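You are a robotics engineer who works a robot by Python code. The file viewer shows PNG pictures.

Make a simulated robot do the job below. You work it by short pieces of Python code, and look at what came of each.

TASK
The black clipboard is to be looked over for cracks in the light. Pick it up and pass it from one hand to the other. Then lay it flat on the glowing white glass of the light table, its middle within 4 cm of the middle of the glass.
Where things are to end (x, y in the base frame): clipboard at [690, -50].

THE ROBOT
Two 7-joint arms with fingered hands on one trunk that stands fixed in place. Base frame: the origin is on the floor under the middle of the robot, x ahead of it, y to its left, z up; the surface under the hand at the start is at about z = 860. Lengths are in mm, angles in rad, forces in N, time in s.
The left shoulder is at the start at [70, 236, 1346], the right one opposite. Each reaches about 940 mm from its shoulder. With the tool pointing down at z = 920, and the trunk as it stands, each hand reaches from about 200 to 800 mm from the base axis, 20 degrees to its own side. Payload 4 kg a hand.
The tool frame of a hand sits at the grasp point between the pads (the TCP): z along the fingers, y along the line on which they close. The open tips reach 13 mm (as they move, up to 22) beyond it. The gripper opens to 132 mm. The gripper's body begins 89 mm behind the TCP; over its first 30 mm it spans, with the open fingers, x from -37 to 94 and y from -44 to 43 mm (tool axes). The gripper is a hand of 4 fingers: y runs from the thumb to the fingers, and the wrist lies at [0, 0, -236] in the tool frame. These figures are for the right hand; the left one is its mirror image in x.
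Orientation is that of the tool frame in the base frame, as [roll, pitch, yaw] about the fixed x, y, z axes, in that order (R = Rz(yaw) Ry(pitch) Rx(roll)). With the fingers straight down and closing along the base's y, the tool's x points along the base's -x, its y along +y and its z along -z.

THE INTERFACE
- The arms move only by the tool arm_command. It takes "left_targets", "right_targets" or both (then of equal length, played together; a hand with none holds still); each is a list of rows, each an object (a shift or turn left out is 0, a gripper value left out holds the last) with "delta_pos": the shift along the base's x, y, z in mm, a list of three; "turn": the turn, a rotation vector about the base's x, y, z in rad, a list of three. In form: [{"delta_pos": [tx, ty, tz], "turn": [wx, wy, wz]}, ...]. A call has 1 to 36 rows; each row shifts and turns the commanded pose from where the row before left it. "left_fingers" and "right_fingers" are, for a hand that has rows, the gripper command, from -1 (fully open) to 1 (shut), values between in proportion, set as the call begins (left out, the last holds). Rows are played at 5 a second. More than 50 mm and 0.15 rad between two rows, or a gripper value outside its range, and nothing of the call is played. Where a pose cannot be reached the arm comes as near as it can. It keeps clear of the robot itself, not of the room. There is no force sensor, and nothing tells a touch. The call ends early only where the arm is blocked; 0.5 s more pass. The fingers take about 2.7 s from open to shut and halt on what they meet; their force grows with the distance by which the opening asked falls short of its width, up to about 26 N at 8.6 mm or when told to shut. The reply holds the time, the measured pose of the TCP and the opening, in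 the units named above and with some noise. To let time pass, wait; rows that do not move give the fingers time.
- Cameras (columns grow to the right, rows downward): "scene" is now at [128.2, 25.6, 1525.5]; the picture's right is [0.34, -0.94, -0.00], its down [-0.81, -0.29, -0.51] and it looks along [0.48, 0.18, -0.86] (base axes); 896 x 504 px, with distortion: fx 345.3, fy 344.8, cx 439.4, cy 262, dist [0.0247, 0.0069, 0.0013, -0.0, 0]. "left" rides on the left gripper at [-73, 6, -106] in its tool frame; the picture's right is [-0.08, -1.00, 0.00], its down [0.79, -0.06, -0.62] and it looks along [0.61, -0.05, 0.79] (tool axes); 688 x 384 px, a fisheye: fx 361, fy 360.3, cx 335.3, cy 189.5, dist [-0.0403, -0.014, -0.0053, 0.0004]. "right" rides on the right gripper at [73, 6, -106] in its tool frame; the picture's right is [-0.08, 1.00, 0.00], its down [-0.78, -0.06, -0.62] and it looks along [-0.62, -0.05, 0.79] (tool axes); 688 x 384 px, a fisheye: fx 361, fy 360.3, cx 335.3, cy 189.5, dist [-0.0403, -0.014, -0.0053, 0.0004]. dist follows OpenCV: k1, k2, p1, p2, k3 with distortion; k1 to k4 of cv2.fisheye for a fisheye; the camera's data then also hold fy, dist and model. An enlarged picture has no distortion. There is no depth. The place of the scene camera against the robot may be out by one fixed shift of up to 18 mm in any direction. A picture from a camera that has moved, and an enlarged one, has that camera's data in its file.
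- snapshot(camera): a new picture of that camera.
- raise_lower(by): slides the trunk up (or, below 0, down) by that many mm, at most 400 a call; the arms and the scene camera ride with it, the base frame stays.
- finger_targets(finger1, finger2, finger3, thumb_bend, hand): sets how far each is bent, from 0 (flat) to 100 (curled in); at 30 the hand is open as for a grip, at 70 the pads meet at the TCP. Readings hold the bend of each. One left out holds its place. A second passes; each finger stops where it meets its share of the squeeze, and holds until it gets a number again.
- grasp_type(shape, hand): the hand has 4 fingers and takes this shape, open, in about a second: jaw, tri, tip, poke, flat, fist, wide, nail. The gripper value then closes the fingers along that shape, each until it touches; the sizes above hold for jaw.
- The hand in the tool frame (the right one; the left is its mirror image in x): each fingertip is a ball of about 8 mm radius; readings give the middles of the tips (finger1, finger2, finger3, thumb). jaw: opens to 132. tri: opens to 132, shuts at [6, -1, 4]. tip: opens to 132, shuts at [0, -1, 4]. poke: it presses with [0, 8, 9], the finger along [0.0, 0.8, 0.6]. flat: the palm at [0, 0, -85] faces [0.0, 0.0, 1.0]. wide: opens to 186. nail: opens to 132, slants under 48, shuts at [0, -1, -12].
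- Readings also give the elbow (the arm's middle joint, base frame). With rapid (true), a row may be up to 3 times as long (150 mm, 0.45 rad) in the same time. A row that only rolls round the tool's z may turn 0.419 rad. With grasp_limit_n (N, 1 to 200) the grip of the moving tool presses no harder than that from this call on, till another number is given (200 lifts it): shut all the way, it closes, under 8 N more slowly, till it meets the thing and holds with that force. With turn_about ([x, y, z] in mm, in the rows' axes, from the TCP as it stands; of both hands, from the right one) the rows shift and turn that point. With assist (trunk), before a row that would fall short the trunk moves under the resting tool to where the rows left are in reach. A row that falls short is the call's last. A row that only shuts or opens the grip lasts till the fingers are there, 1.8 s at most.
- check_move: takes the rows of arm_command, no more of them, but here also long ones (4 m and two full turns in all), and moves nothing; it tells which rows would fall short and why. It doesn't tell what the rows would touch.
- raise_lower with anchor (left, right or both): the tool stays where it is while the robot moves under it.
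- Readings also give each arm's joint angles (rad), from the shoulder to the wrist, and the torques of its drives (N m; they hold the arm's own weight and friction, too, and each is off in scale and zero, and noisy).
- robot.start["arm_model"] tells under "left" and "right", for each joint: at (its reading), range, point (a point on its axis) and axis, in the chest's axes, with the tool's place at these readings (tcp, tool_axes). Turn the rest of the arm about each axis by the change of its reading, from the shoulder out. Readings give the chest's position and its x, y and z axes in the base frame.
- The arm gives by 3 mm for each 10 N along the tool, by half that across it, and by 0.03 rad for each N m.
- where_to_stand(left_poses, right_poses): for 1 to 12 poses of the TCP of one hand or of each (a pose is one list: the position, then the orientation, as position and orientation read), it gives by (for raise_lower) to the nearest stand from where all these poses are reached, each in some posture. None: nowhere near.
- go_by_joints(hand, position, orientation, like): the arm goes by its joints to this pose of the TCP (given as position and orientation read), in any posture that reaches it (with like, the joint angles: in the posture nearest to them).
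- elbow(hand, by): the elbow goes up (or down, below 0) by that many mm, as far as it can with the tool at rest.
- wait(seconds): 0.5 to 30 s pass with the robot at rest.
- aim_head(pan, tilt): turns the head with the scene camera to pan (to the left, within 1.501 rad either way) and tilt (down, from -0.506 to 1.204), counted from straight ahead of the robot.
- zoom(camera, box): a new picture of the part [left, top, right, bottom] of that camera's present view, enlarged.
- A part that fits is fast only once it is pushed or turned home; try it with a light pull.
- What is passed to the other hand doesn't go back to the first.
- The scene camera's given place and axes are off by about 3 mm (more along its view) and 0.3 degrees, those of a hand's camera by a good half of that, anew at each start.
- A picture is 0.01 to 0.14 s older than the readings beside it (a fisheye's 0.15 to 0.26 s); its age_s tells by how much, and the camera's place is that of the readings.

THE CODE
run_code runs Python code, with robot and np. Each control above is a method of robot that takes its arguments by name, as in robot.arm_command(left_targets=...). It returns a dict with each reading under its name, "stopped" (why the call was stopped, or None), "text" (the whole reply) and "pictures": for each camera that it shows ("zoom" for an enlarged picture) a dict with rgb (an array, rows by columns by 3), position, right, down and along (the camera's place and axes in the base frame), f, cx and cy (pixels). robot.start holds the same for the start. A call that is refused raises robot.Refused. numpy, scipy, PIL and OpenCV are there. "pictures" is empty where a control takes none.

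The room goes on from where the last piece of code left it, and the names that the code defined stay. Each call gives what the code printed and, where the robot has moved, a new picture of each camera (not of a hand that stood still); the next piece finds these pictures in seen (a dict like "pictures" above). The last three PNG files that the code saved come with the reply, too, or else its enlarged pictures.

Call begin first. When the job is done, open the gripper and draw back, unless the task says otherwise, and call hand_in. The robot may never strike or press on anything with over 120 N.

Request:
begin()

```text
The code runs in /workdir/runs/start0.
t: 0.0
left_position: [554.5, 171.1, 1155.0]
left_orientation: [3.141, -0.003, -3.141]
left_finger_gap: 131.9
left_shape: jaw
left_bend: [30.0, 30.0, 30.0, 30.0]
left_fingertips: [[-23.3, 73.7, 5.3], [-0.4, 73.5, 4.8], [23.2, 74.3, 5.1], [0.3, -76.3, 3.9]]
left_joint angles: [2.049, 0.529, -1.899, 1.656, -1.461, 0.4, -2.059]
left_joint torques: [25.46, -1.81, 6.57, -2.19, 0.2, -0.12, -0.09]
left_elbow: [356.0, 386.1, 1479.3]
right_position: [516.1, -327.0, 1210.4]
right_orientation: [-3.14, -0.002, 3.142]
right_finger_gap: 131.8
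right_shape: jaw
right_bend: [30.0, 30.0, 30.0, 30.0]
right_fingertips: [[23.4, 73.5, 5.3], [-0.8, 74.2, 4.9], [-22.8, 74.0, 4.7], [0.2, -74.6, 4.1]]
right_joint angles: [-0.525, 2.485, 0.546, 1.819, -1.15, 0.675, 0.892]
right_joint torques: [16.65, 7.35, 7.24, -4.95, 0.06, 0.06, 0.1]
right_elbow: [234.3, -435.9, 1575.7]
trunk travel left (down, up): [-825.0, 115.0]
chest position: [5.9, -0.1, 1345.4]
chest axes: [[1.0, 0.0, -0.0037], [0.0, 1.0, 0.0004], [0.0037, -0.0004, 1.0]]
head pan, tilt: [0.347, 1.028]
at 0 s; pictures: scene, right, left
```

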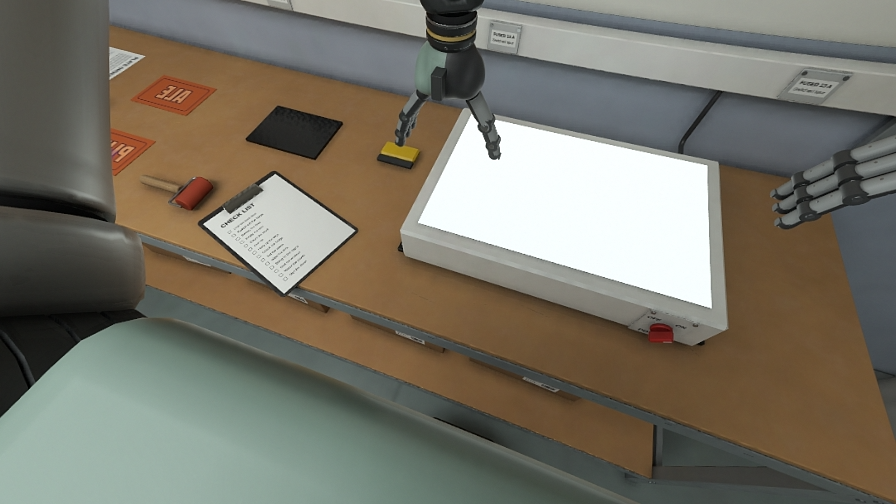

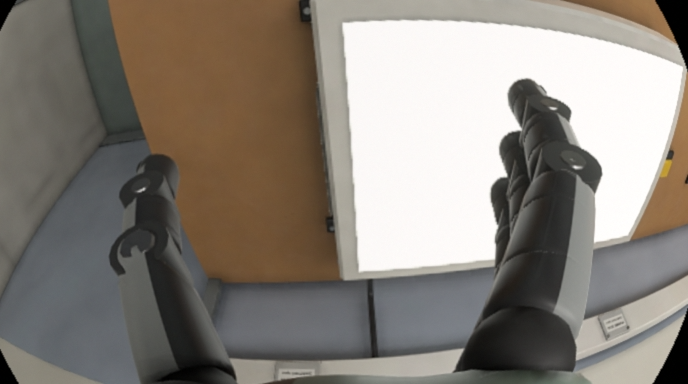

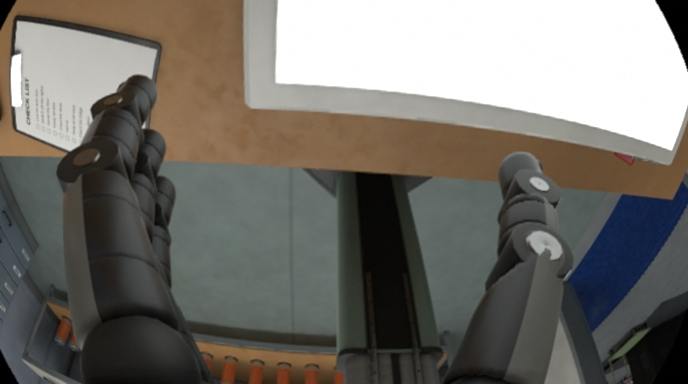

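```python
import numpy as np, cv2, json
from PIL import Image
print(robot.start.keys())
for k,v in robot.start['pictures'].items():
    print(k,{a:(b if a!='rgb' else b.shape) for a,b in v.items()})
print(robot.start['arm_model'])
z=robot.zoom(camera='scene',box=[170,150,390,310])
Image.fromarray(z['pictures']['zoom']['rgb']).save('z1.png')
print({a:(b if a!='rgb' else b.shape) for a,b in z['pictures']['zoom'].items()})
z1=z['pictures']['zoom']
print(z['text'])
```

```text
dict_keys(['stopped', 'text', 't', 'left_position', 'left_orientation', 'left_finger_gap', 'left_shape', 'left_bend', 'left_fingertips', 'left_joint angles', 'left_joint torques', 'left_elbow', 'right_position', 'right_orientation', 'right_finger_gap', 'right_shape', 'right_bend', 'right_fingertips', 'right_joint angles', 'right_joint torques', 'right_elbow', 'trunk travel left (down, up)', 'chest position', 'chest axes', 'head pan, tilt', 'pictures', 'arm_model'])
scene {'position': array([ 128.2,   25.6, 1525.5]), 'right': array([ 0.3404, -0.9403, -0.0016]), 'down': array([-0.8068, -0.2912, -0.5141]), 'along': array([ 0.4829,  0.1763, -0.8577]), 'f': 345.3, 'cx': 439.4, 'cy': 262.0, 'fy': 344.8, 'dist': array([ 0.0247,  0.0069,  0.0013, -0.    ,  0.    ]), 'model': 'radial', 'age_s': 0.033, 'rgb': (504, 896, 3)}
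right {'position': array([ 441.9, -321.4, 1317. ]), 'right': array([ 7.80e-02,  9.97e-01, -7.00e-04]), 'down': array([ 0.7848, -0.0609,  0.6167]), 'along': array([ 0.6147, -0.0488, -0.7872]), 'f': 361.0, 'cx': 335.3, 'cy': 189.5, 'fy': 360.3, 'dist': array([-0.0403, -0.014 , -0.0053,  0.0004]), 'model': 'fisheye', 'age_s': 0.194, 'rgb': (384, 688, 3)}
left {'position': array([ 627. ,  179.2, 1261.4]), 'right': array([ 7.890e-02, -9.969e-01, -8.000e-04]), 'down': array([-0.7844, -0.0626,  0.6171]), 'along': array([-0.6152, -0.0481, -0.7869]), 'f': 361.0, 'cx': 335.3, 'cy': 189.5, 'fy': 360.3, 'dist': array([-0.0403, -0.014 , -0.0053,  0.0004]), 'model': 'fisheye', 'age_s': 0.254, 'rgb': (384, 688, 3)}
{'left': {'at': [2.04989, 0.52936, -1.89874, 1.65649, -1.46136, 0.39898, -2.06019], 'range': [[-1.15192, 2.96706], [-0.40143, 2.56563], [-2.56563, 2.56563], [0.03491, 2.51327], [-1.46608, 1.46608], [-2.00713, 2.00713], [-3.00197, 3.00197]], 'point': [[65.1, 162.8, 0.5], [65.1, 236.1, 0.4], [144.7, 288.7, 42.2], [348.6, 385.9, 137.5], [515.7, 159.3, 122.7], [543.0, 173.6, 50.5], [543.4, 173.5, -4.5]], 'axis': [[0.0, -1.0, 0.0004], [-0.4642, 0.0004, 0.8857], [-0.7645, -0.5051, -0.4005], [0.2954, 0.2776, -0.9141], [-0.8108, -0.4333, -0.3936], [-0.4701, 0.8826, -0.0034], [-0.0064, 0.0004, 1.0]], 'slides': [False, False, False, False, False, False, False], 'tcp': [544.6, 173.5, -185.8], 'tool_axes': [[-1.0, 0.0001, -0.0064], [0.0001, 1.0, -0.0004], [0.0064, -0.0004, -1.0]]}, 'right': {'at': [-0.52465, 2.48587, 0.54646, 1.81846, -1.1493, 0.67579, 0.89151], 'range': [[-1.15192, 2.96706], [-0.40143, 2.56563], [-2.56563, 2.56563], [0.03491, 2.51327], [-1.46608, 1.46608], [-2.00713, 2.00713], [-3.00197, 3.00197]], 'point': [[65.1, -161.7, 0.6], [65.1, -234.9, 0.6], [106.2, -298.5, 72.3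], [230.3, -433.7, 234.8], [466.3, -295.4, 166.4], [504.8, -326.3, 105.4], [505.2, -326.3, 50.4]], 'axis': [[0.0, -1.0, 0.0004], [-0.8673, 0.0002, 0.4977], [0.3945, -0.6095, 0.6877], [-0.1914, 0.6775, 0.7102], [0.6028, -0.4899, 0.6298], [0.6285, 0.7778, 0.0035], [0.0064, -0.0007, -1.0]], 'slides': [False, False, False, False, False, False, False], 'tcp': [506.3, -326.5, -130.9], 'tool_axes': [[-1.0, 0.0004, -0.0064], [0.0004, 1.0, -0.0007], [0.0064, -0.0007, -1.0]]}}
{'position': array([ 128.2,   25.6, 1525.5]), 'right': array([ 0.3404, -0.9403, -0.0016]), 'down': array([-0.8068, -0.2912, -0.5141]), 'along': array([ 0.4829,  0.1763, -0.8577]), 'f': 1092.0, 'cx': 944.6, 'cy': 353.8, 'age_s': 0.033, 'rgb': (506, 896, 3)}
3.16 times; it has an f, cx and cy of its own
at 0 s; pictures: z1.png
```

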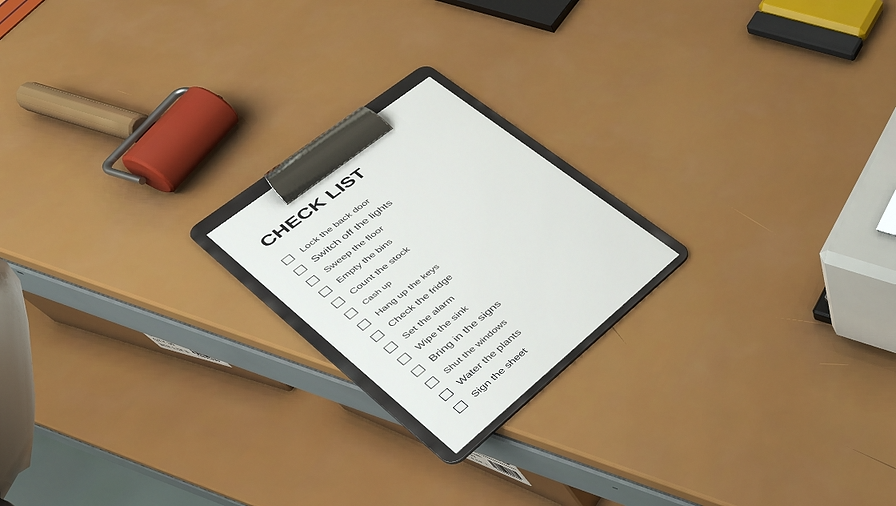

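```python
from scipy.spatial.transform import Rotation as Rot
def ray(p,u,v):
    fy=p.get('fy',p['f'])
    K=np.array([[p['f'],0,p['cx']],[0,fy,p['cy']],[0,0,1.]])
    pt=np.array([[[u,v]]],float)
    m=p.get('model')
    if m=='fisheye': x,y=cv2.fisheye.undistortPoints(pt,K,np.array(p['dist'],float))[0,0]
    elif m=='radial': x,y=cv2.undistortPoints(pt,K,np.array(p['dist'],float))[0,0]
    else: x,y=(u-p['cx'])/p['f'],(v-p['cy'])/fy
    d=x*np.array(p['right'])+y*np.array(p['down'])+np.array(p['along'])
    return np.array(p['position'],float),d/np.linalg.norm(d)
def onz(p,u,v,z):
    o,d=ray(p,u,v); return o+d*(z-o[2])/d[2]
def proj(p,P):
    P=np.atleast_2d(np.array(P,float))-p['position']
    C=np.stack([P@p['right'],P@p['down'],P@p['along']],1)
    fy=p.get('fy',p['f'])
    K=np.array([[p['f'],0,p['cx']],[0,fy,p['cy']],[0,0,1.]])
    m=p.get('model')
    if m=='fisheye': return cv2.fisheye.projectPoints(C[None],np.zeros(3),np.zeros(3),K,np.array(p['dist'],float))[0][0]
    D=np.array(p['dist'],float) if m=='radial' else np.zeros(5)
    return cv2.projectPoints(C,np.zeros(3),np.zeros(3),K,D)[0][:,0]
def tri(obs):
    A=np.zeros((3,3));b=np.zeros(3);rs=[]
    for p,u,v in obs:
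        o,d=ray(p,u,v);M=np.eye(3)-np.outer(d,d);A+=M;b+=M@o;rs.append((o,M))
    X=np.linalg.solve(A,b)
    return X,[round(float(np.linalg.norm(M@(X-o))),1) for o,M in rs]
np.set_printoptions(precision=3,suppress=True,linewidth=150)
S0=robot.start['pictures']['scene'];L0=robot.start['pictures']['left'];R0=robot.start['pictures']['right']
for n,uv in dict(TL=(187,233),TR=(428,63),BR=(692,252),BL=(452,468)).items():
    print(n,onz(z1,*uv,863))
for uv in [(20,262),(350,382),(500,433),(700,503)]:
    print('edge',onz(z1,*uv,860))
print('paper TR',tri([(z1,429,77),(L0,20,20)]))
print('paper BR',tri([(z1,680,254),(L0,156,47)]))
print('glass FL',tri([(S0,418,222),(L0,276,82)]))
print('glass FR',tri([(S0,711,307),(L0,672,149),(R0,343,23)]))
print('glass BR',tri([(S0,707,165),(R0,359,272)]))
Image.fromarray(L0['rgb']).resize((1376,768),Image.LANCZOS).save('l.png')
z=robot.zoom(camera='scene',box=[380,90,750,360]);z2=z['pictures']['zoom']
Image.fromarray(z2['rgb']).save('z2.png')
z=robot.zoom(camera='left',box=[0,0,220,200]);z3=z['pictures']['zoom']
Image.fromarray(z3['rgb']).save('z3.png')
```

```text
TL [406.54  738.757 863.   ]
TR [622.027 668.449 863.   ]
BR [520.568 370.154 863.   ]
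BL [306.4   440.245 863.   ]
edge [343.047 841.537 860.   ]
edge [339.846 546.294 860.   ]
edge [340.867 425.953 860.   ]
edge [340.868 274.653 860.   ]
paper TR (array([607.343, 657.58 , 866.094]), [1.6, 1.6])
paper BR (array([518.939, 385.555, 860.357]), [5.6, 5.6])
glass FL (array([514.217, 216.956, 970.743]), [4.6, 4.6])
glass FR (array([ 512.956, -322.509,  973.355]), [2.6, 2.9, 3.2])
glass BR (array([ 854.812, -319.442,  986.442]), [0.1, 0.1])
at 0 s; pictures: l.png, z2.png, z3.png
```

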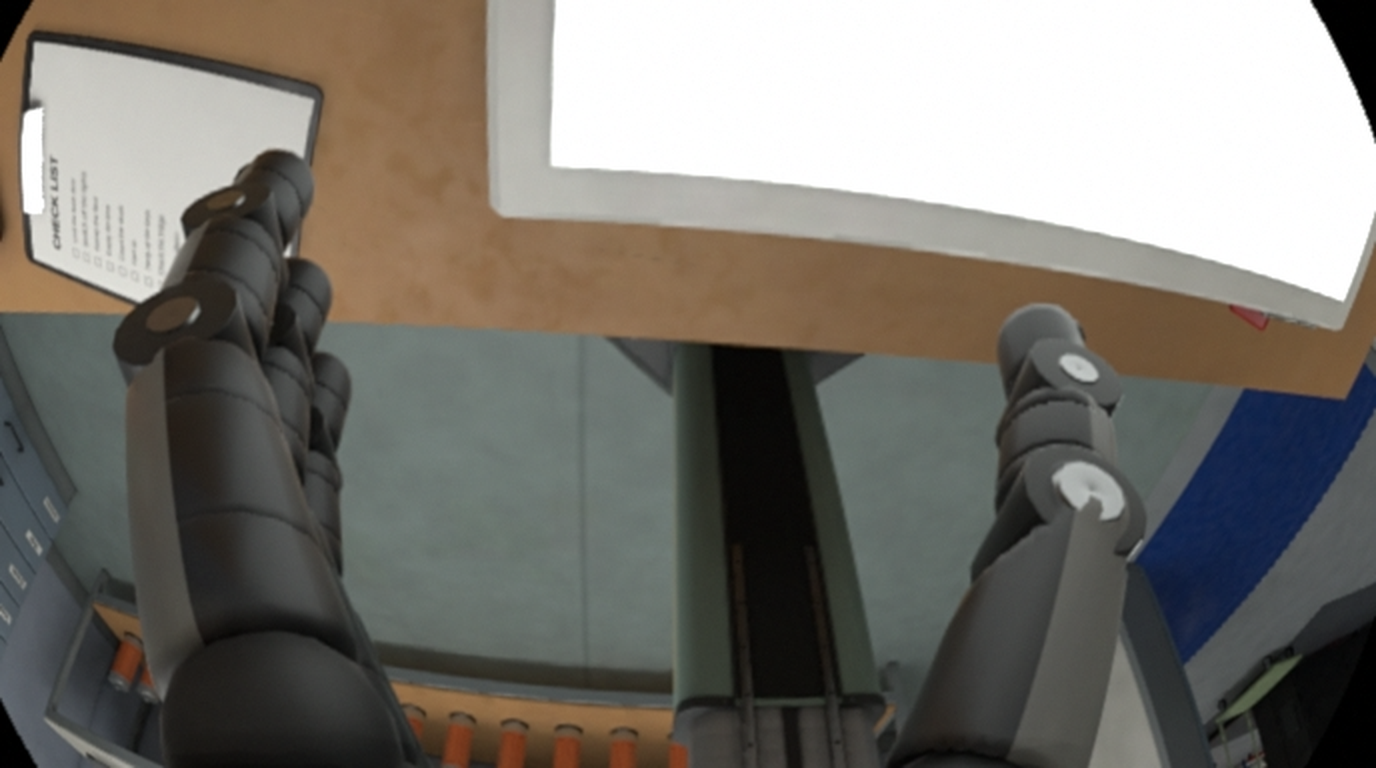

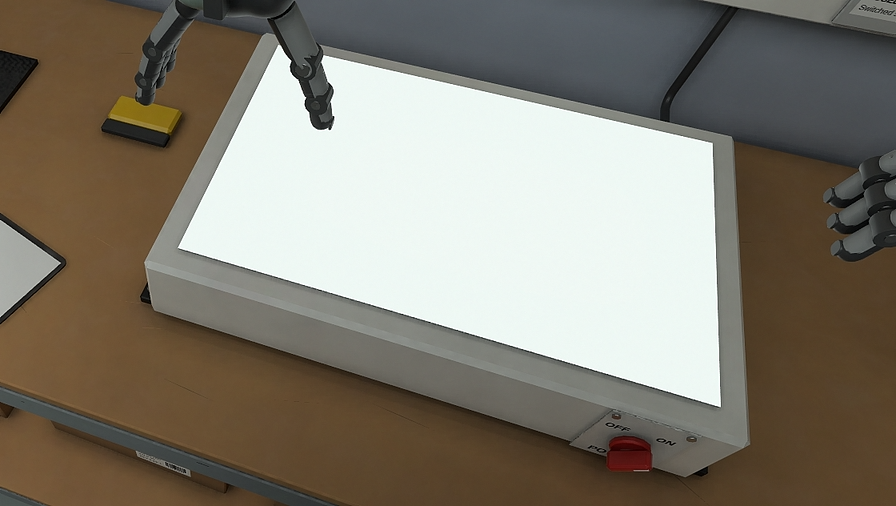

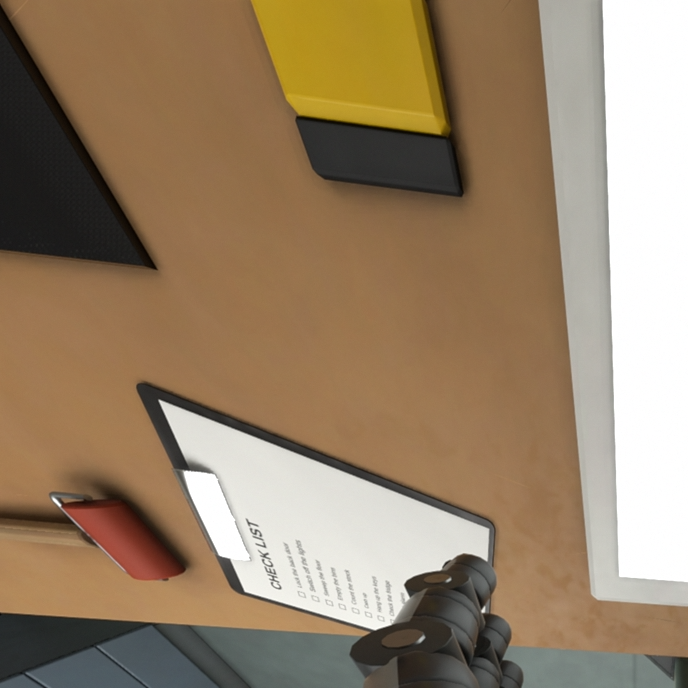

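```python
def show(r,keys=('position','orientation','finger_gap','bend','fingertips','joint angles','elbow'),hands=('left','right')):
    print('t',r['t'],'stopped',r['stopped'])
    for h in hands:
        for k in keys: print(' ',h,k,np.array(r[h+'_'+k]).tolist())
def zoom(cam,box,name):
    p=robot.zoom(camera=cam,box=[int(b) for b in box])['pictures']['zoom'];Image.fromarray(p['rgb']).save(name);return p
zo=zoom('scene',[370,30,530,170],'a.png')
r=robot.arm_command(left_targets=[{}]*2,left_fingers=1)
r=robot.wait(seconds=1.5)
show(r,hands=('left',))
zc=zoom('scene',[370,30,530,170],'b.png')
```

```text
t 8.0 stopped None
  left position [551.2, 174.4, 1155.8]
  left orientation [3.139, -0.003, -3.141]
  left finger_gap 0.2
  left bend [77.0, 68.0, 77.0, 73.0]
  left fingertips [[-23.3, -7.0, 0.7], [-0.1, 9.9, 6.8], [23.2, -7.4, 0.4], [0.0, -0.2, 0.0]]
  left joint angles [2.051, 0.532, -1.899, 1.66, -1.463, 0.4, -2.059]
  left elbow [350.8, 386.2, 1481.0]
at 8 s; pictures: scene, left, a.png, b.png
```

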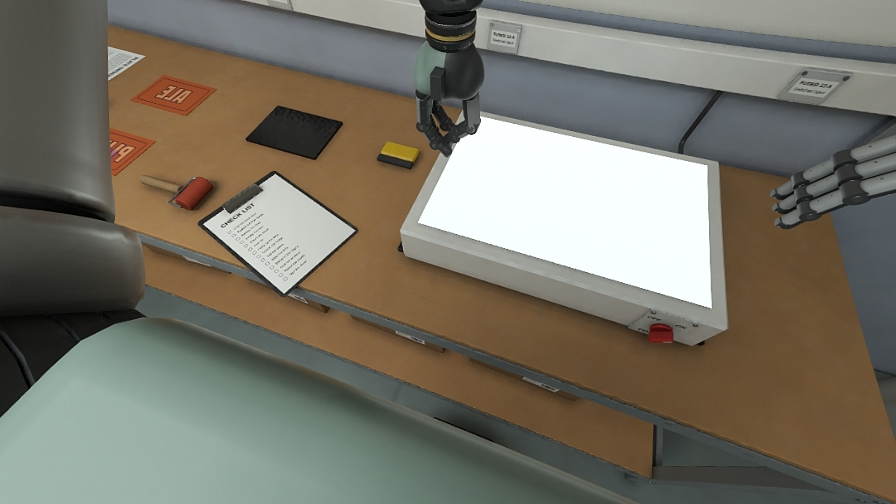

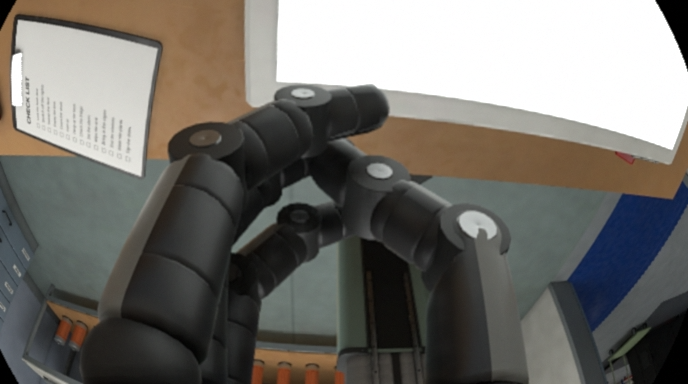

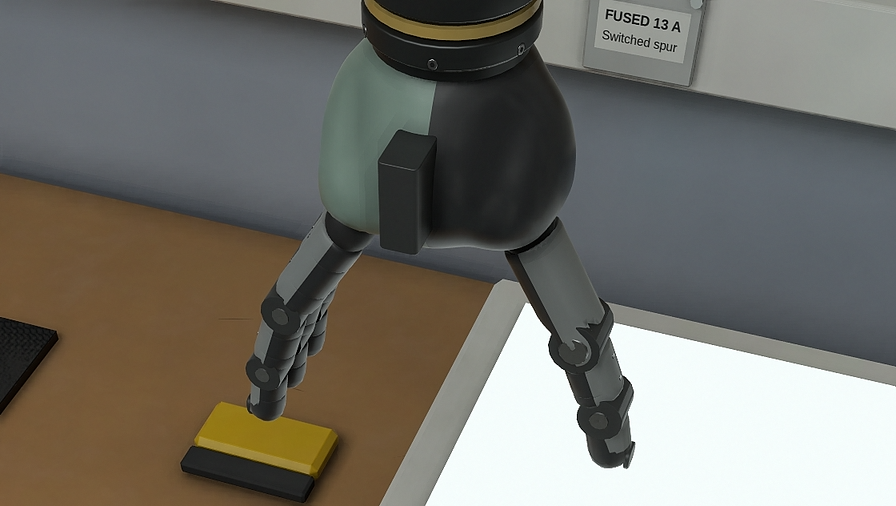

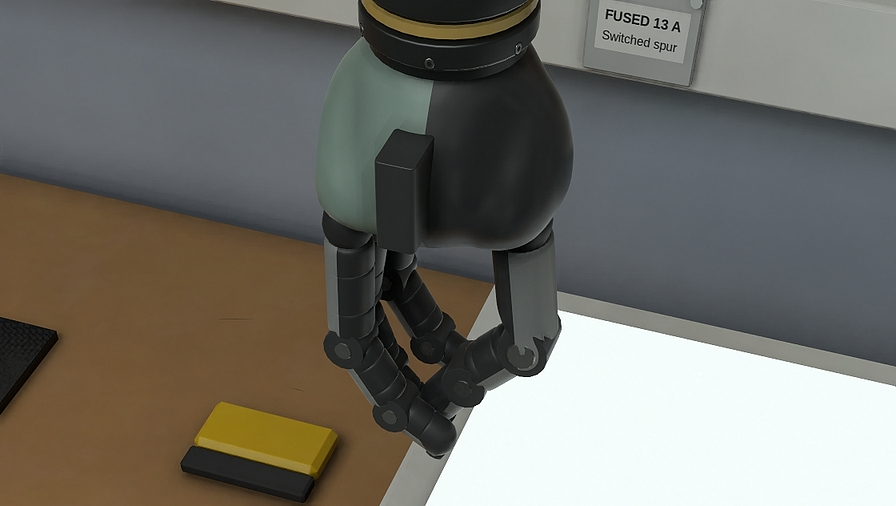

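```python
def RM(r,h): return Rot.from_euler('xyz',r[h+'_orientation']).as_matrix()
def PP(r,h): return np.array(r[h+'_position'],float)
def axesR(z,y):
    z=np.array(z,float);z/=np.linalg.norm(z);y=np.array(y,float);y-=z*(y@z);y/=np.linalg.norm(y)
    return np.stack([np.cross(y,z),y,z],1)
def eul(R): return Rot.from_matrix(R).as_euler('xyz').tolist()
def rows_to(p0,R0_,p1,R1,step=30,astep=0.1,nmin=1):
    dp=np.array(p1,float)-p0;w=Rot.from_matrix(R1@R0_.T).as_rotvec()
    n=max(nmin,int(np.ceil(np.linalg.norm(dp)/step)),int(np.ceil(np.linalg.norm(w)/astep)))
    return [{'delta_pos':(dp/n).tolist(),'turn':(w/n).tolist()} for _ in range(n)]
last=r
def now():
    global last
    last=robot.wait(seconds=0.5);return last
def goto(h,p,R=None,step=30,astep=0.1,**kw):
    global last
    p0,R0_=PP(last,h),RM(last,h)
    rows=rows_to(p0,R0_,p,R0_ if R is None else R,step,astep)
    for i in range(0,len(rows),36):
        last=robot.arm_command(**{h+'_targets':rows[i:i+36]},**kw)
        if last['stopped']: print('STOPPED',last['stopped']);break
    return last
def rel(h,d=(0,0,0),w=(0,0,0),n=1,**kw):
    global last
    last=robot.arm_command(**{h+'_targets':[{'delta_pos':(np.array(d,float)/n).tolist(),'turn':(np.array(w,float)/n).tolist()}]*n},**kw)
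    if last['stopped']: print('STOPPED',last['stopped'])
    return last
RD=axesR([0,0,-1],[0,1,0])
last=robot.arm_command(left_targets=[{}],left_fingers=-1)
print(robot.check_move(left_targets=rows_to(PP(last,'left'),RM(last,'left'),[560,540,1080],RD))['text'])
for nm,y in (('fingers up',[0,0,1]),('thumb up',[0,0,-1])):
    print(nm,robot.where_to_stand(left_poses=[[320,550,862]+eul(axesR([1,0,0],y)),[230,550,862]+eul(axesR([1,0,0],y))])['text'])
a=robot.aim_head(pan=1.45,tilt=0.9)
print(a['text'])
Image.fromarray(a['pictures']['scene']['rgb']).save('a.png')
a=robot.aim_head(pan=-1.3,tilt=0.9)
Image.fromarray(a['pictures']['scene']['rgb']).save('b.png')
last=robot.aim_head(pan=0.8,tilt=1.0)
```

```text
every row is in reach
left fingertips at the last pose, as now bent (base frame): [[584.0, 612.0, 1076.0], [561.0, 612.0, 1076.0], [538.0, 612.0, 1076.0], [561.0, 462.0, 1077.0]]
fingers up by: -100.0
thumb up by: -100.0
t: 11.8
left_position: [550.7, 174.2, 1155.9]
left_orientation: [3.139, -0.003, -3.141]
left_finger_gap: 132.2
left_shape: jaw
left_bend: [30.0, 30.0, 30.0, 27.0]
left_fingertips: [[-23.2, 74.1, 5.1], [0.2, 74.1, 4.4], [22.6, 73.9, 4.9], [0.2, -76.1, 3.9]]
left_joint angles: [2.051, 0.532, -1.897, 1.662, -1.464, 0.4, -2.058]
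left_joint torques: [25.76, -1.44, 6.55, -2.06, 0.14, -0.06, -0.06]
left_elbow: [350.8, 386.2, 1481.0]
right_position: [516.3, -326.9, 1210.4]
right_orientation: [-3.14, -0.002, 3.142]
right_finger_gap: 131.8
right_shape: jaw
right_bend: [30.0, 30.0, 30.0, 30.0]
right_fingertips: [[23.4, 73.5, 5.3], [-0.8, 74.2, 4.9], [-22.8, 74.0, 4.7], [0.2, -74.6, 4.1]]
right_joint angles: [-0.525, 2.487, 0.546, 1.817, -1.15, 0.677, 0.89]
right_joint torques: [16.16, 7.62, 7.24, -5.08, 0.03, 0.03, 0.1]
right_elbow: [234.3, -435.9, 1575.7]
trunk travel left (down, up): [-825.0, 115.0]
chest position: [6.0, -0.0, 1345.4]
chest axes: [[1.0, 0.0, -0.0037], [0.0, 1.0, 0.0004], [0.0037, -0.0004, 1.0]]
head pan, tilt: [1.452, 0.901]
Traceback (most recent call last):
  File "code4", line 36, in <module>
    Image.fromarray(a['pictures']['scene']['rgb']).save('a.png')
                    ~~~~~~~~~~~~~^^^^^^^^^
KeyError: 'scene'
at 12 s; pictures: scene, left
```

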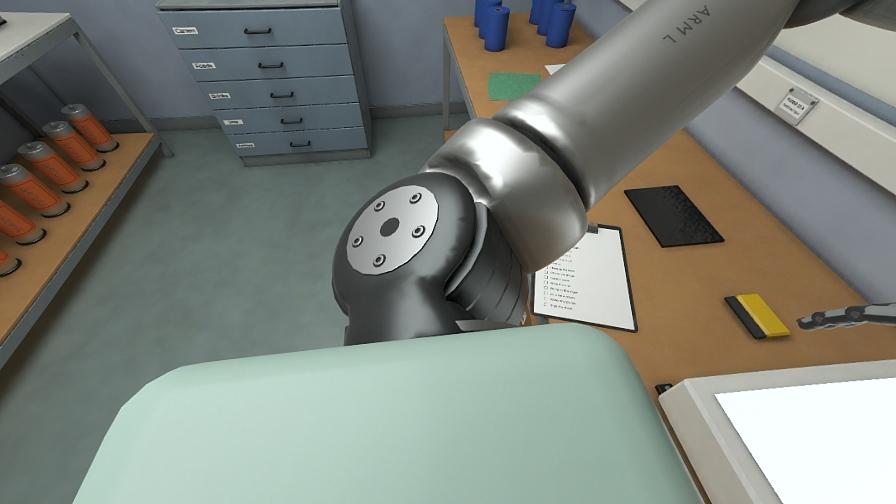

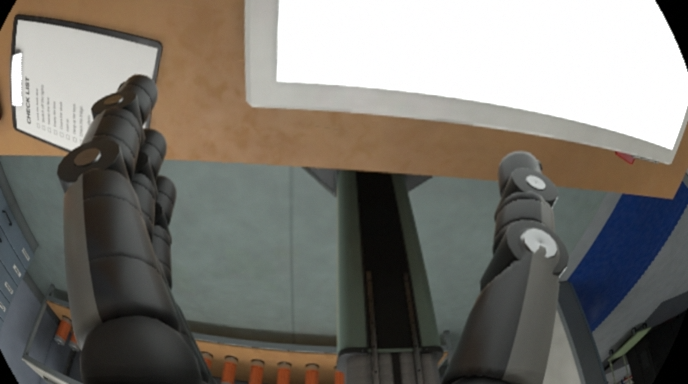

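```python
def snap(cam,name=None):
    p=robot.snapshot(camera=cam)['pictures'][cam]
    if name: Image.fromarray(p['rgb']).save(name)
    return p
last=robot.aim_head(pan=0.7,tilt=1.0)
goto('left',[560,540,1120],RD)
now();show(last,hands=('left',))
A1=snap('left')
Image.fromarray(A1['rgb']).resize((1376,768),Image.LANCZOS).save('a.png')
goto('left',[560,540,980],RD)
now();show(last,hands=('left',))
A2=snap('left')
Image.fromarray(A2['rgb']).resize((1376,768),Image.LANCZOS).save('b.png')
```

```text
t 17.4 stopped None
  left position [560.1, 537.3, 1119.5]
  left orientation [3.141, -0.003, -3.141]
  left finger_gap 132.2
  left bend [30.0, 30.0, 30.0, 27.0]
  left fingertips [[-23.2, 74.1, 5.1], [0.2, 74.1, 4.4], [22.6, 73.9, 4.9], [0.2, -76.1, 3.9]]
  left joint angles [2.231, 0.89, -2.512, 1.216, -1.337, 0.506, -2.946]
  left elbow [267.8, 495.4, 1471.0]
t 19.5 stopped None
  left position [559.3, 539.5, 979.9]
  left orientation [-3.14, 0.004, -3.141]
  left finger_gap 132.2
  left bend [30.0, 30.0, 30.0, 27.0]
  left fingertips [[-23.2, 74.1, 5.1], [0.2, 74.1, 4.4], [22.6, 73.9, 4.9], [0.2, -76.1, 3.9]]
  left joint angles [1.894, 0.956, -2.367, 1.201, -1.124, 0.356, -2.889]
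  left elbow [282.9, 508.1, 1394.2]
at 20 s; pictures: scene, left, a.png, b.png
```

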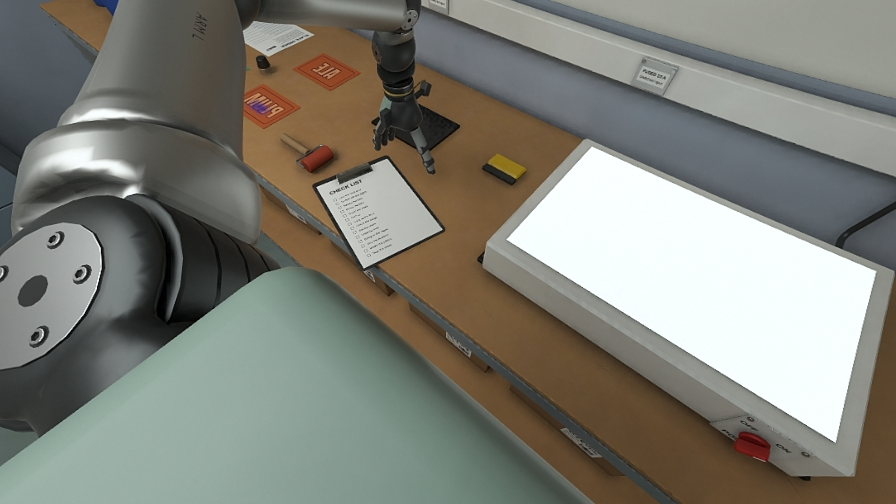

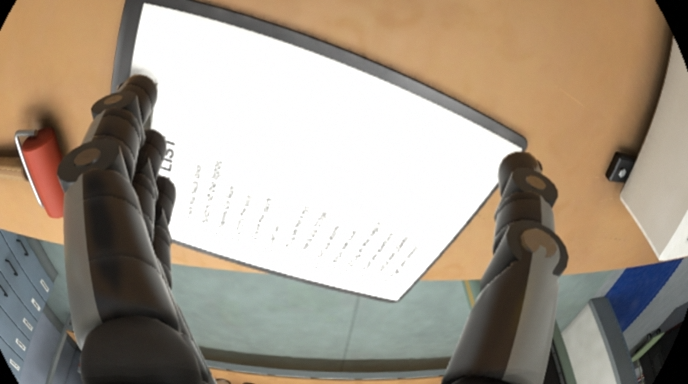

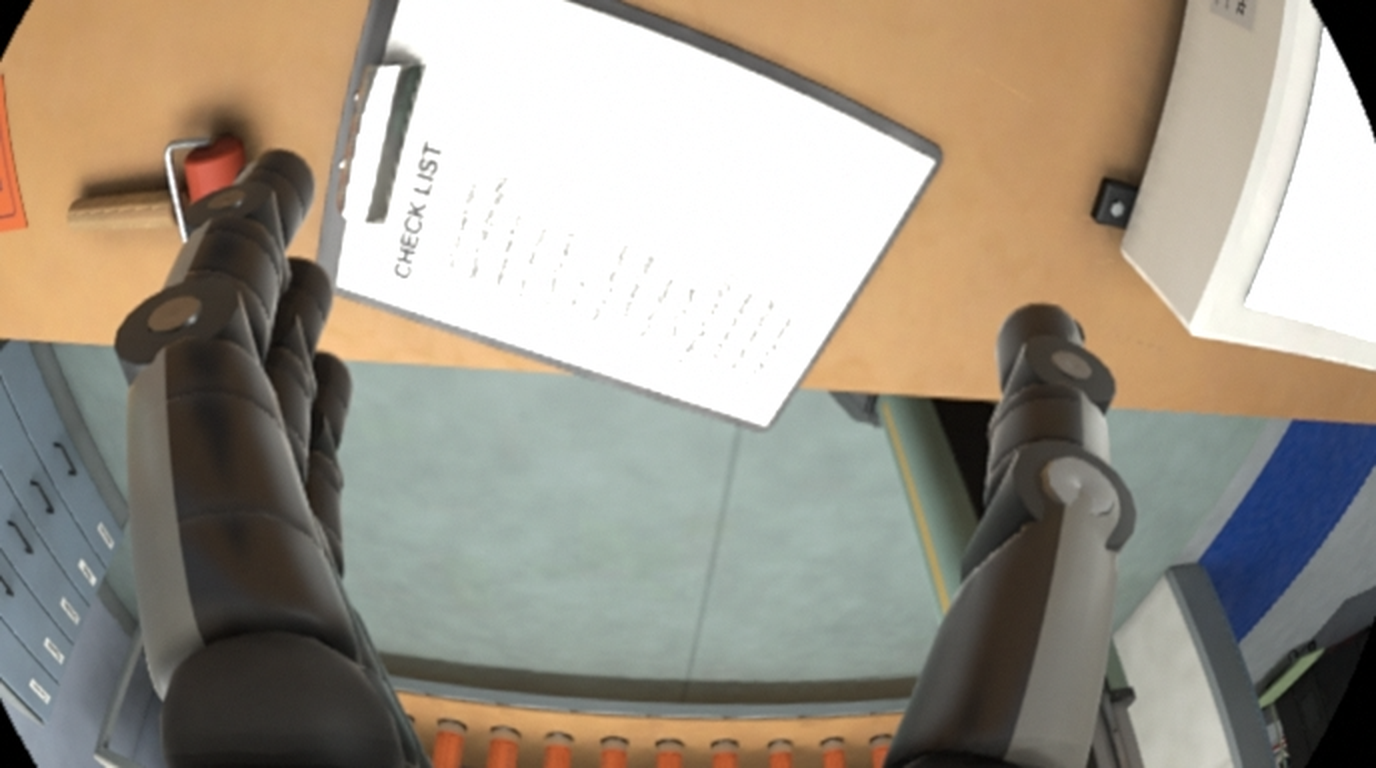

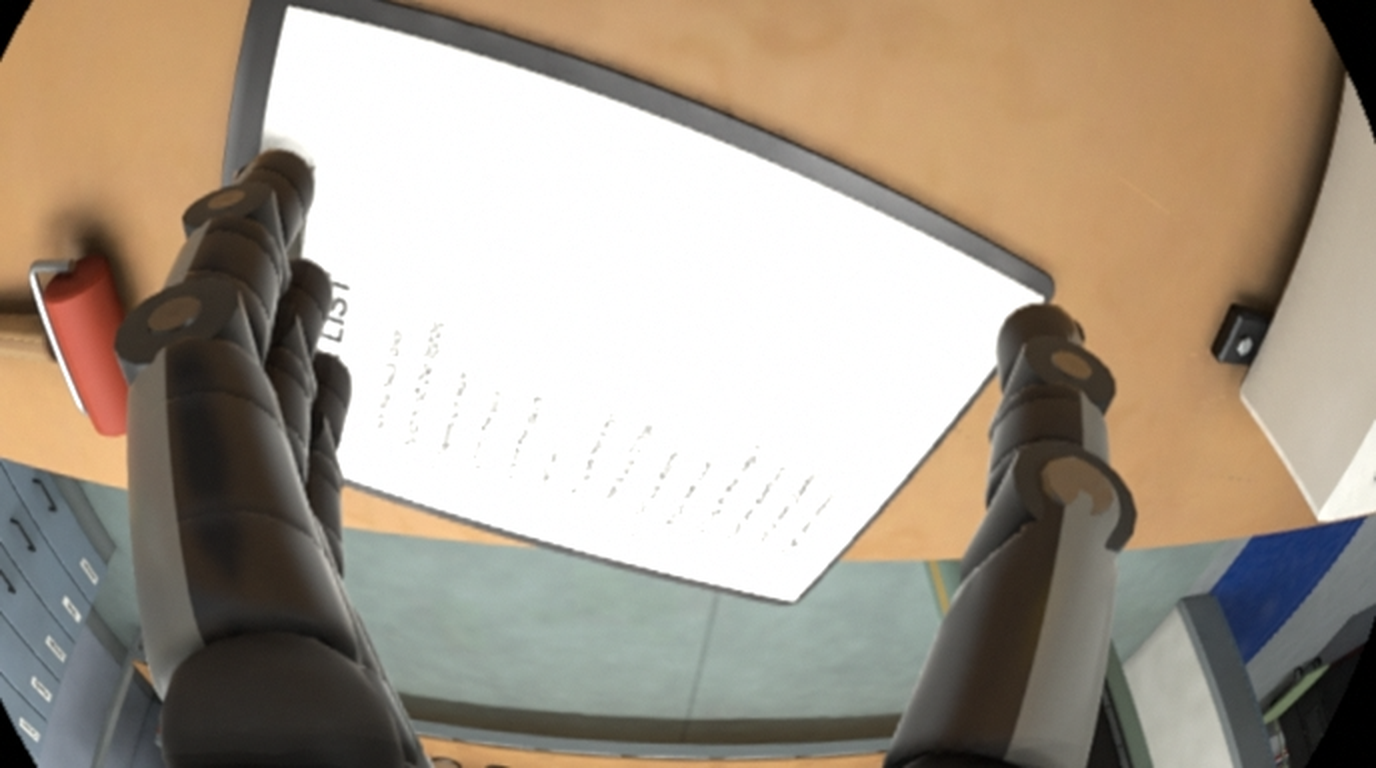

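```python
def h2(p,u,v): return (p,(u+0.5)/2-0.5,(v+0.5)/2-0.5)
print('paper BL',tri([h2(A1,767,427),h2(A2,793,600),(L0,142,174)]))
print('paper BL',tri([h2(A1,767,427),h2(A2,793,600)]))
print('paper BR',tri([h2(A1,935,158),h2(A2,1044,297),h2(L0,315,99)]))
print('paper TR',tri([h2(A2,288,7),h2(L0,34,41)]))
for z in (860,864):
  print(z)
  for p,pts in ((A1,[(20,341),(400,365),(540,372),(820,390),(980,398),(1200,415)]),(A2,[(20,464),(400,533),(500,545),(850,561),(950,560),(1200,541)]),(L0,[(20,313),(400,326),(800,350),(950,362)])):
    print([onz(*h2(p,u,v),z)[:2].round(1).tolist() for u,v in pts])
  print('paper',[onz(*h2(p,u,v),z)[:2].round(1).tolist() for p,u,v in ((A1,767,427),(A2,793,600),(A1,935,158),(A2,1044,297),(A2,288,7),(A1,337,288))])
  print('paper scene',[onz(z1,u,v,z)[:2].round(1).tolist() for u,v in ((456,454),(680,254),(429,77),(206,235))])
S=snap('scene');print(S['position'])
zz=zoom('scene',[320,220,420,290],'a.png')
```

```text
paper BL (array([317.65 , 453.173, 864.472]), [2.0, 2.7, 4.6])
paper BL (array([317.246, 454.088, 867.14 ]), [0.5, 0.5])
paper BR (array([516.151, 387.884, 866.087]), [1.4, 1.9, 0.6])
paper TR (array([608.757, 667.421, 868.995]), [1.4, 1.4])
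860
[[346.1, 1135.1], [345.6, 702.4], [346.9, 605.5], [346.1, 421.6], [347.5, 301.3], [343.6, 59.2]]
[[343.5, 997.0], [345.1, 664.2], [343.6, 609.9], [343.2, 428.0], [342.7, 368.3], [344.3, 159.0]]
[[345.6, 806.6], [345.9, 349.0], [346.2, 67.7], [345.8, -48.2]]
paper [[311.1, 451.9], [306.9, 451.6], [515.6, 385.7], [510.8, 383.1], [606.4, 672.7], [404.9, 738.5]]
paper scene [[317.0, 445.4], [517.6, 379.4], [610.6, 661.3], [411.2, 727.1]]
864
[[349.2, 1128.6], [348.8, 700.6], [350.0, 604.8], [349.2, 422.9], [350.7, 303.9], [346.7, 64.5]]
[[348.6, 989.0], [350.1, 662.1], [348.7, 608.8], [348.3, 430.0], [347.8, 371.4], [349.4, 165.8]]
[[348.4, 800.3], [348.7, 347.3], [349.0, 68.8], [348.6, -45.9]]
paper [[314.6, 452.9], [312.6, 453.2], [516.9, 387.4], [512.9, 386.0], [606.8, 670.5], [407.4, 736.4]]
paper scene [[315.9, 442.8], [515.3, 377.2], [607.7, 657.5], [409.5, 722.9]]
[ 116.5   52.2 1526.6]
at 20 s; pictures: a.png
```

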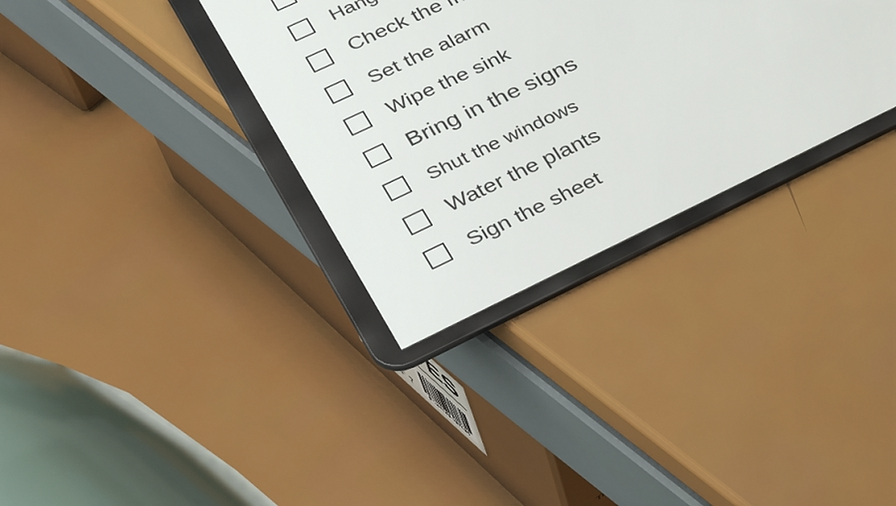

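```python
from scipy.optimize import least_squares
AM=robot.start['arm_model']
def chest(r): return np.array(r['chest position'],float),np.array(r['chest axes'],float).T
def fk(h,q,ch):
    m=AM[h];R=np.eye(3);t=np.zeros(3);pts=[];axs=[]
    for i in range(7):
        a=np.array(m['axis'][i]);a=a/np.linalg.norm(a);p=np.array(m['point'][i])
        pts.append(R@p+t);axs.append(R@a)
        Ri=Rot.from_rotvec(a*(q[i]-m['at'][i])).as_matrix()
        t=R@(p-Ri@p)+t;R=R@Ri
    c,C=ch
    return C@(R@np.array(m['tcp'])+t)+c, C@R@np.array(m['tool_axes']).T, np.array(pts)@C.T+c, np.array(axs)@C.T
def jac(h,r):
    p,R,pts,axs=fk(h,r[h+'_joint angles'],chest(r))
    return np.vstack([np.cross(axs,(p-pts)/1000).T,axs.T])
def ik(h,p,R,ch,q0=None,n=12,seed=0):
    rg=np.array(AM[h]['range']);mid=rg.mean(1);half=(rg[:,1]-rg[:,0])/2;rs=np.random.RandomState(seed);out=[]
    for k in range(n if q0 is None else 1):
        qi=mid+half*rs.uniform(-.8,.8,7) if q0 is None else np.clip(q0,rg[:,0]+1e-3,rg[:,1]-1e-3)
        def f(q):
            a,B,_,_=fk(h,q,ch)
            return np.r_[(a-p),300*Rot.from_matrix(B@R.T).as_rotvec(),1.5*((q-mid)/half)**3]
        s=least_squares(f,qi,bounds=(rg[:,0],rg[:,1]),max_nfev=60)
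        e=np.linalg.norm(s.fun[:6])
        if e<2 and not any(np.abs(s.x-o[1]).max()<0.15 for o in out): out.append((float((half-np.abs(s.x-mid)).min()),s.x,fk(h,s.x,ch)[2][3]))
    return sorted(out,key=lambda o:-o[0])
p,R,_,_=fk('left',last['left_joint angles'],chest(last));print(p,PP(last,'left'),R-RM(last,'left'))
def chz(dz): c,C=chest(robot.start);return c+[0,0,dz],C
import time
t0=time.time()
for dz in (-100,-250):
  for nm,y in (('fingers up',[0,0,1]),('thumb up',[0,0,-1])):
    for P in ([320,560,865],):
        print('L pick',dz,nm,P)
        for o in ik('left',np.array(P),axesR([1,0,0],y),chz(dz),n=6): print('   ',round(o[0],2),o[1].round(2),o[2].round())
print(time.time()-t0)
```

```text
[558.951 539.502 981.674] [559.3 539.5 979.9] [[ 0.     0.002  0.005]
 [ 0.002 -0.    -0.   ]
 [-0.005 -0.     0.   ]]
L pick -100 fingers up [320, 560, 865]
    0.5 [-0.65  0.14  1.02  1.7  -0.85  0.57  0.29] [-122.  311.  965.]
L pick -100 thumb up [320, 560, 865]
    0.27 [-0.88  0.3   0.75  1.74 -0.35  0.67 -2.61] [-165.  357. 1020.]
    0.0 [-1.15  0.99 -0.03  1.66  1.06  0.48 -1.93] [ -92.  525. 1139.]
L pick -250 fingers up [320, 560, 865]
    0.42 [-0.65  0.12  1.3   2.09 -0.94  0.39  0.67] [-129.  307.  819.]
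    0.09 [ 1.29  2.2  -2.48  2.08  1.    0.38  1.24] [-119.  527. 1125.]
L pick -250 thumb up [320, 560, 865]
    0.42 [-0.7   0.13  1.27  2.09 -0.88  0.41 -2.45] [-140.  310.  828.]
    0.09 [ 1.28  2.19 -2.48  2.08  1.02  0.37 -1.89] [-115.  529. 1126.]
3.1317784786224365
at 20 s; pictures: none, as the robot has not moved
```

```python
for dz in (-100,):
  for nm,y in (('fingers up',[0,0,1]),('thumb up',[0,0,-1])):
    for h,P,zz_ in (('left',[480,55,1150],[0,-1,0.25]),('right',[480,-55,1150],[0,1,0.25]),('left',[480,55,1150],[0,-1,0]),('right',[480,-55,1150],[0,1,0]),('right',[470,-50,976],[1,0,0]),('right',[400,-50,976],[1,0,0]),('right',[470,-50,1050],[1,0,0.25])):
        print(h,dz,nm,P,zz_)
        for o in ik(h,np.array(P),axesR(zz_,y),chz(dz),n=5): print('   ',round(o[0],2),o[1].round(2),o[2].round())
for yy in ([.315,.949,0],[0,1,0],[-.315,-.949,0],[0,-1,0]):
    P=np.array([507,549,880]) if yy[0] else np.array([425,560,880])
    print(yy)
    for o in ik('left',P,axesR([0,0,-1],yy),chz(0),n=6): print('   ',round(o[0],2),o[1].round(2),o[2].round())
```

```text
left -100 fingers up [480, 55, 1150] [0, -1, 0.25]
    0.53 [ 0.76  1.06 -1.03  1.98 -0.03  0.79  1.24] [ 215.  527. 1118.]
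right -100 fingers up [480, -55, 1150] [0, 1, 0.25]
    0.53 [ 0.76  1.07 -1.02  1.98 -0.03  0.8   1.24] [ 215. -526. 1118.]
left -100 fingers up [480, 55, 1150] [0, -1, 0]
    0.48 [ 0.85  1.1  -0.92  2.03 -0.37  0.69  1.21] [ 219.  534. 1141.]
right -100 fingers up [480, -55, 1150] [0, 1, 0]
    0.48 [ 0.86  1.1  -0.94  2.03 -0.35  0.69  1.21] [ 219. -534. 1144.]
right -100 fingers up [470, -50, 976] [1, 0, 0]
    0.3 [-0.31  0.15 -0.93  2.21  0.92 -0.08 -0.36] [ -16. -263.  909.]
right -100 fingers up [400, -50, 976] [1, 0, 0]
    0.22 [-0.48  0.21 -1.04  2.3   0.95  0.09 -0.42] [ -73. -280.  931.]
right -100 fingers up [470, -50, 1050] [1, 0, 0.25]
    0.27 [-0.25  0.18 -0.96  2.24  0.89  0.09 -0.37] [   3. -272.  906.]
left -100 thumb up [480, 55, 1150] [0, -1, 0.25]
    0.53 [ 0.69  1.04 -0.92  1.98 -0.11  0.79 -1.94] [ 211.  523. 1105.]
    0.53 [ 0.87  1.09 -1.19  1.98  0.08  0.79 -1.86] [ 221.  531. 1135.]
right -100 thumb up [480, -55, 1150] [0, 1, 0.25]
    0.53 [ 0.69  1.04 -0.92  1.98 -0.11  0.79 -1.94] [ 211. -522. 1105.]
    0.53 [ 0.87  1.09 -1.19  1.98  0.08  0.79 -1.86] [ 221. -530. 1135.]
left -100 thumb up [480, 55, 1150] [0, -1, 0]
    0.48 [ 0.89  1.11 -0.97  2.03 -0.33  0.69 -1.92] [ 220.  536. 1148.]
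    0.48 [ 1.02  1.14 -1.16  2.04 -0.22  0.7  -1.88] [ 223.  540. 1168.]
right -100 thumb up [480, -55, 1150] [0, 1, 0]
    0.48 [ 0.89  1.11 -0.98  2.03 -0.33  0.7  -1.92] [ 220. -535. 1149.]
    0.48 [ 1.01  1.14 -1.14  2.04 -0.23  0.7  -1.88] [ 222. -539. 1167.]
right -100 thumb up [470, -50, 976] [1, 0, 0]
    0.25 [-0.38  0.1  -0.86  2.22  0.81 -0.05  2.76] [ -39. -244.  915.]
right -100 thumb up [400, -50, 976] [1, 0, 0]
    0.21 [-0.52  0.18 -0.99  2.3   0.89  0.1   2.71] [ -86. -272.  937.]
right -100 thumb up [470, -50, 1050] [1, 0, 0.25]
    0.26 [-0.33  0.12 -0.88  2.25  0.77  0.11  2.75] [ -22. -254.  910.]
[0.315, 0.949, 0]
    0.16 [ 0.38  0.28  0.53  1.38  0.11 -1.85  0.55] [ 218.  346. 1049.]
[0, 1, 0]
    0.43 [ 1.59  0.15  2.11  1.52  1.03  0.05 -1.68] [ 410.  316. 1336.]
    0.14 [-1.01  2.19 -0.02  1.6  -0.44  0.28 -2.58] [ 258.  519. 1426.]
    0.09 [ 0.2   0.22  0.67  1.62  0.13 -1.92  0.75] [ 163.  332. 1023.]
    0.01 [ 1.39  1.35 -1.85  1.5  -1.11 -0.01 -2.99] [ 172.  569. 1319.]
[-0.315, -0.949, 0]
    0.41 [1.56 0.15 2.11 1.23 1.06 0.16 1.39] [ 410.  316. 1325.]
    0.31 [ 1.39  1.11 -1.83  1.2  -1.15  0.07 -0.2 ] [ 247.  534. 1306.]
    0.02 [ 0.43  0.43  0.16  1.22  1.1  -1.93  2.98] [ 229.  387. 1074.]
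[0, -1, 0]
    0.44 [1.6  0.16 2.12 1.52 1.01 0.06 1.45] [ 410.  319. 1341.]
    0.31 [ 1.22  1.36 -1.64  1.49 -1.16 -0.04  0.13] [ 167.  569. 1308.]
    0.13 [-1.02  2.1   0.1   1.59 -0.58  0.25  0.48] [ 239.  534. 1412.]
at 20 s; pictures: none, as the robot has not moved
```

```python
ang=np.radians(18.3)
U=np.array([np.sin(ang),np.cos(ang),0]);V=np.array([np.cos(ang),-np.sin(ang),0])
C0=np.array([464,563,867.])
Rdrag=axesR([0,0,-1],-U)
now()
rel('left',w=[0,0,1.4],n=6)
rel('left',w=[0,0,1.0],n=4)
P=C0+45*V-8*U;P[2]=910
goto('left',P,Rdrag)
now();goto('left',P,Rdrag);now();show(last,hands=('left',));print(P,eul(Rdrag))
A3=snap('left')
Image.fromarray(A3['rgb']).resize((1376,768),Image.LANCZOS).save('a.png')
```

```text
t 25.9 stopped None
  left position [506.3, 540.6, 911.5]
  left orientation [3.141, -0.007, -0.319]
  left finger_gap 132.2
  left bend [30.0, 30.0, 30.0, 27.0]
  left fingertips [[-23.2, 74.1, 5.1], [0.2, 74.1, 4.4], [22.6, 73.9, 4.9], [0.2, -76.1, 3.9]]
  left joint angles [1.553, 1.157, -1.955, 1.326, -1.169, 0.089, -0.127]
  left elbow [235.1, 540.7, 1330.6]
[504.212 541.275 910.   ] [3.141592653589793, 0.0, -0.3193952531149622]
at 26 s; pictures: scene, left, a.png
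```

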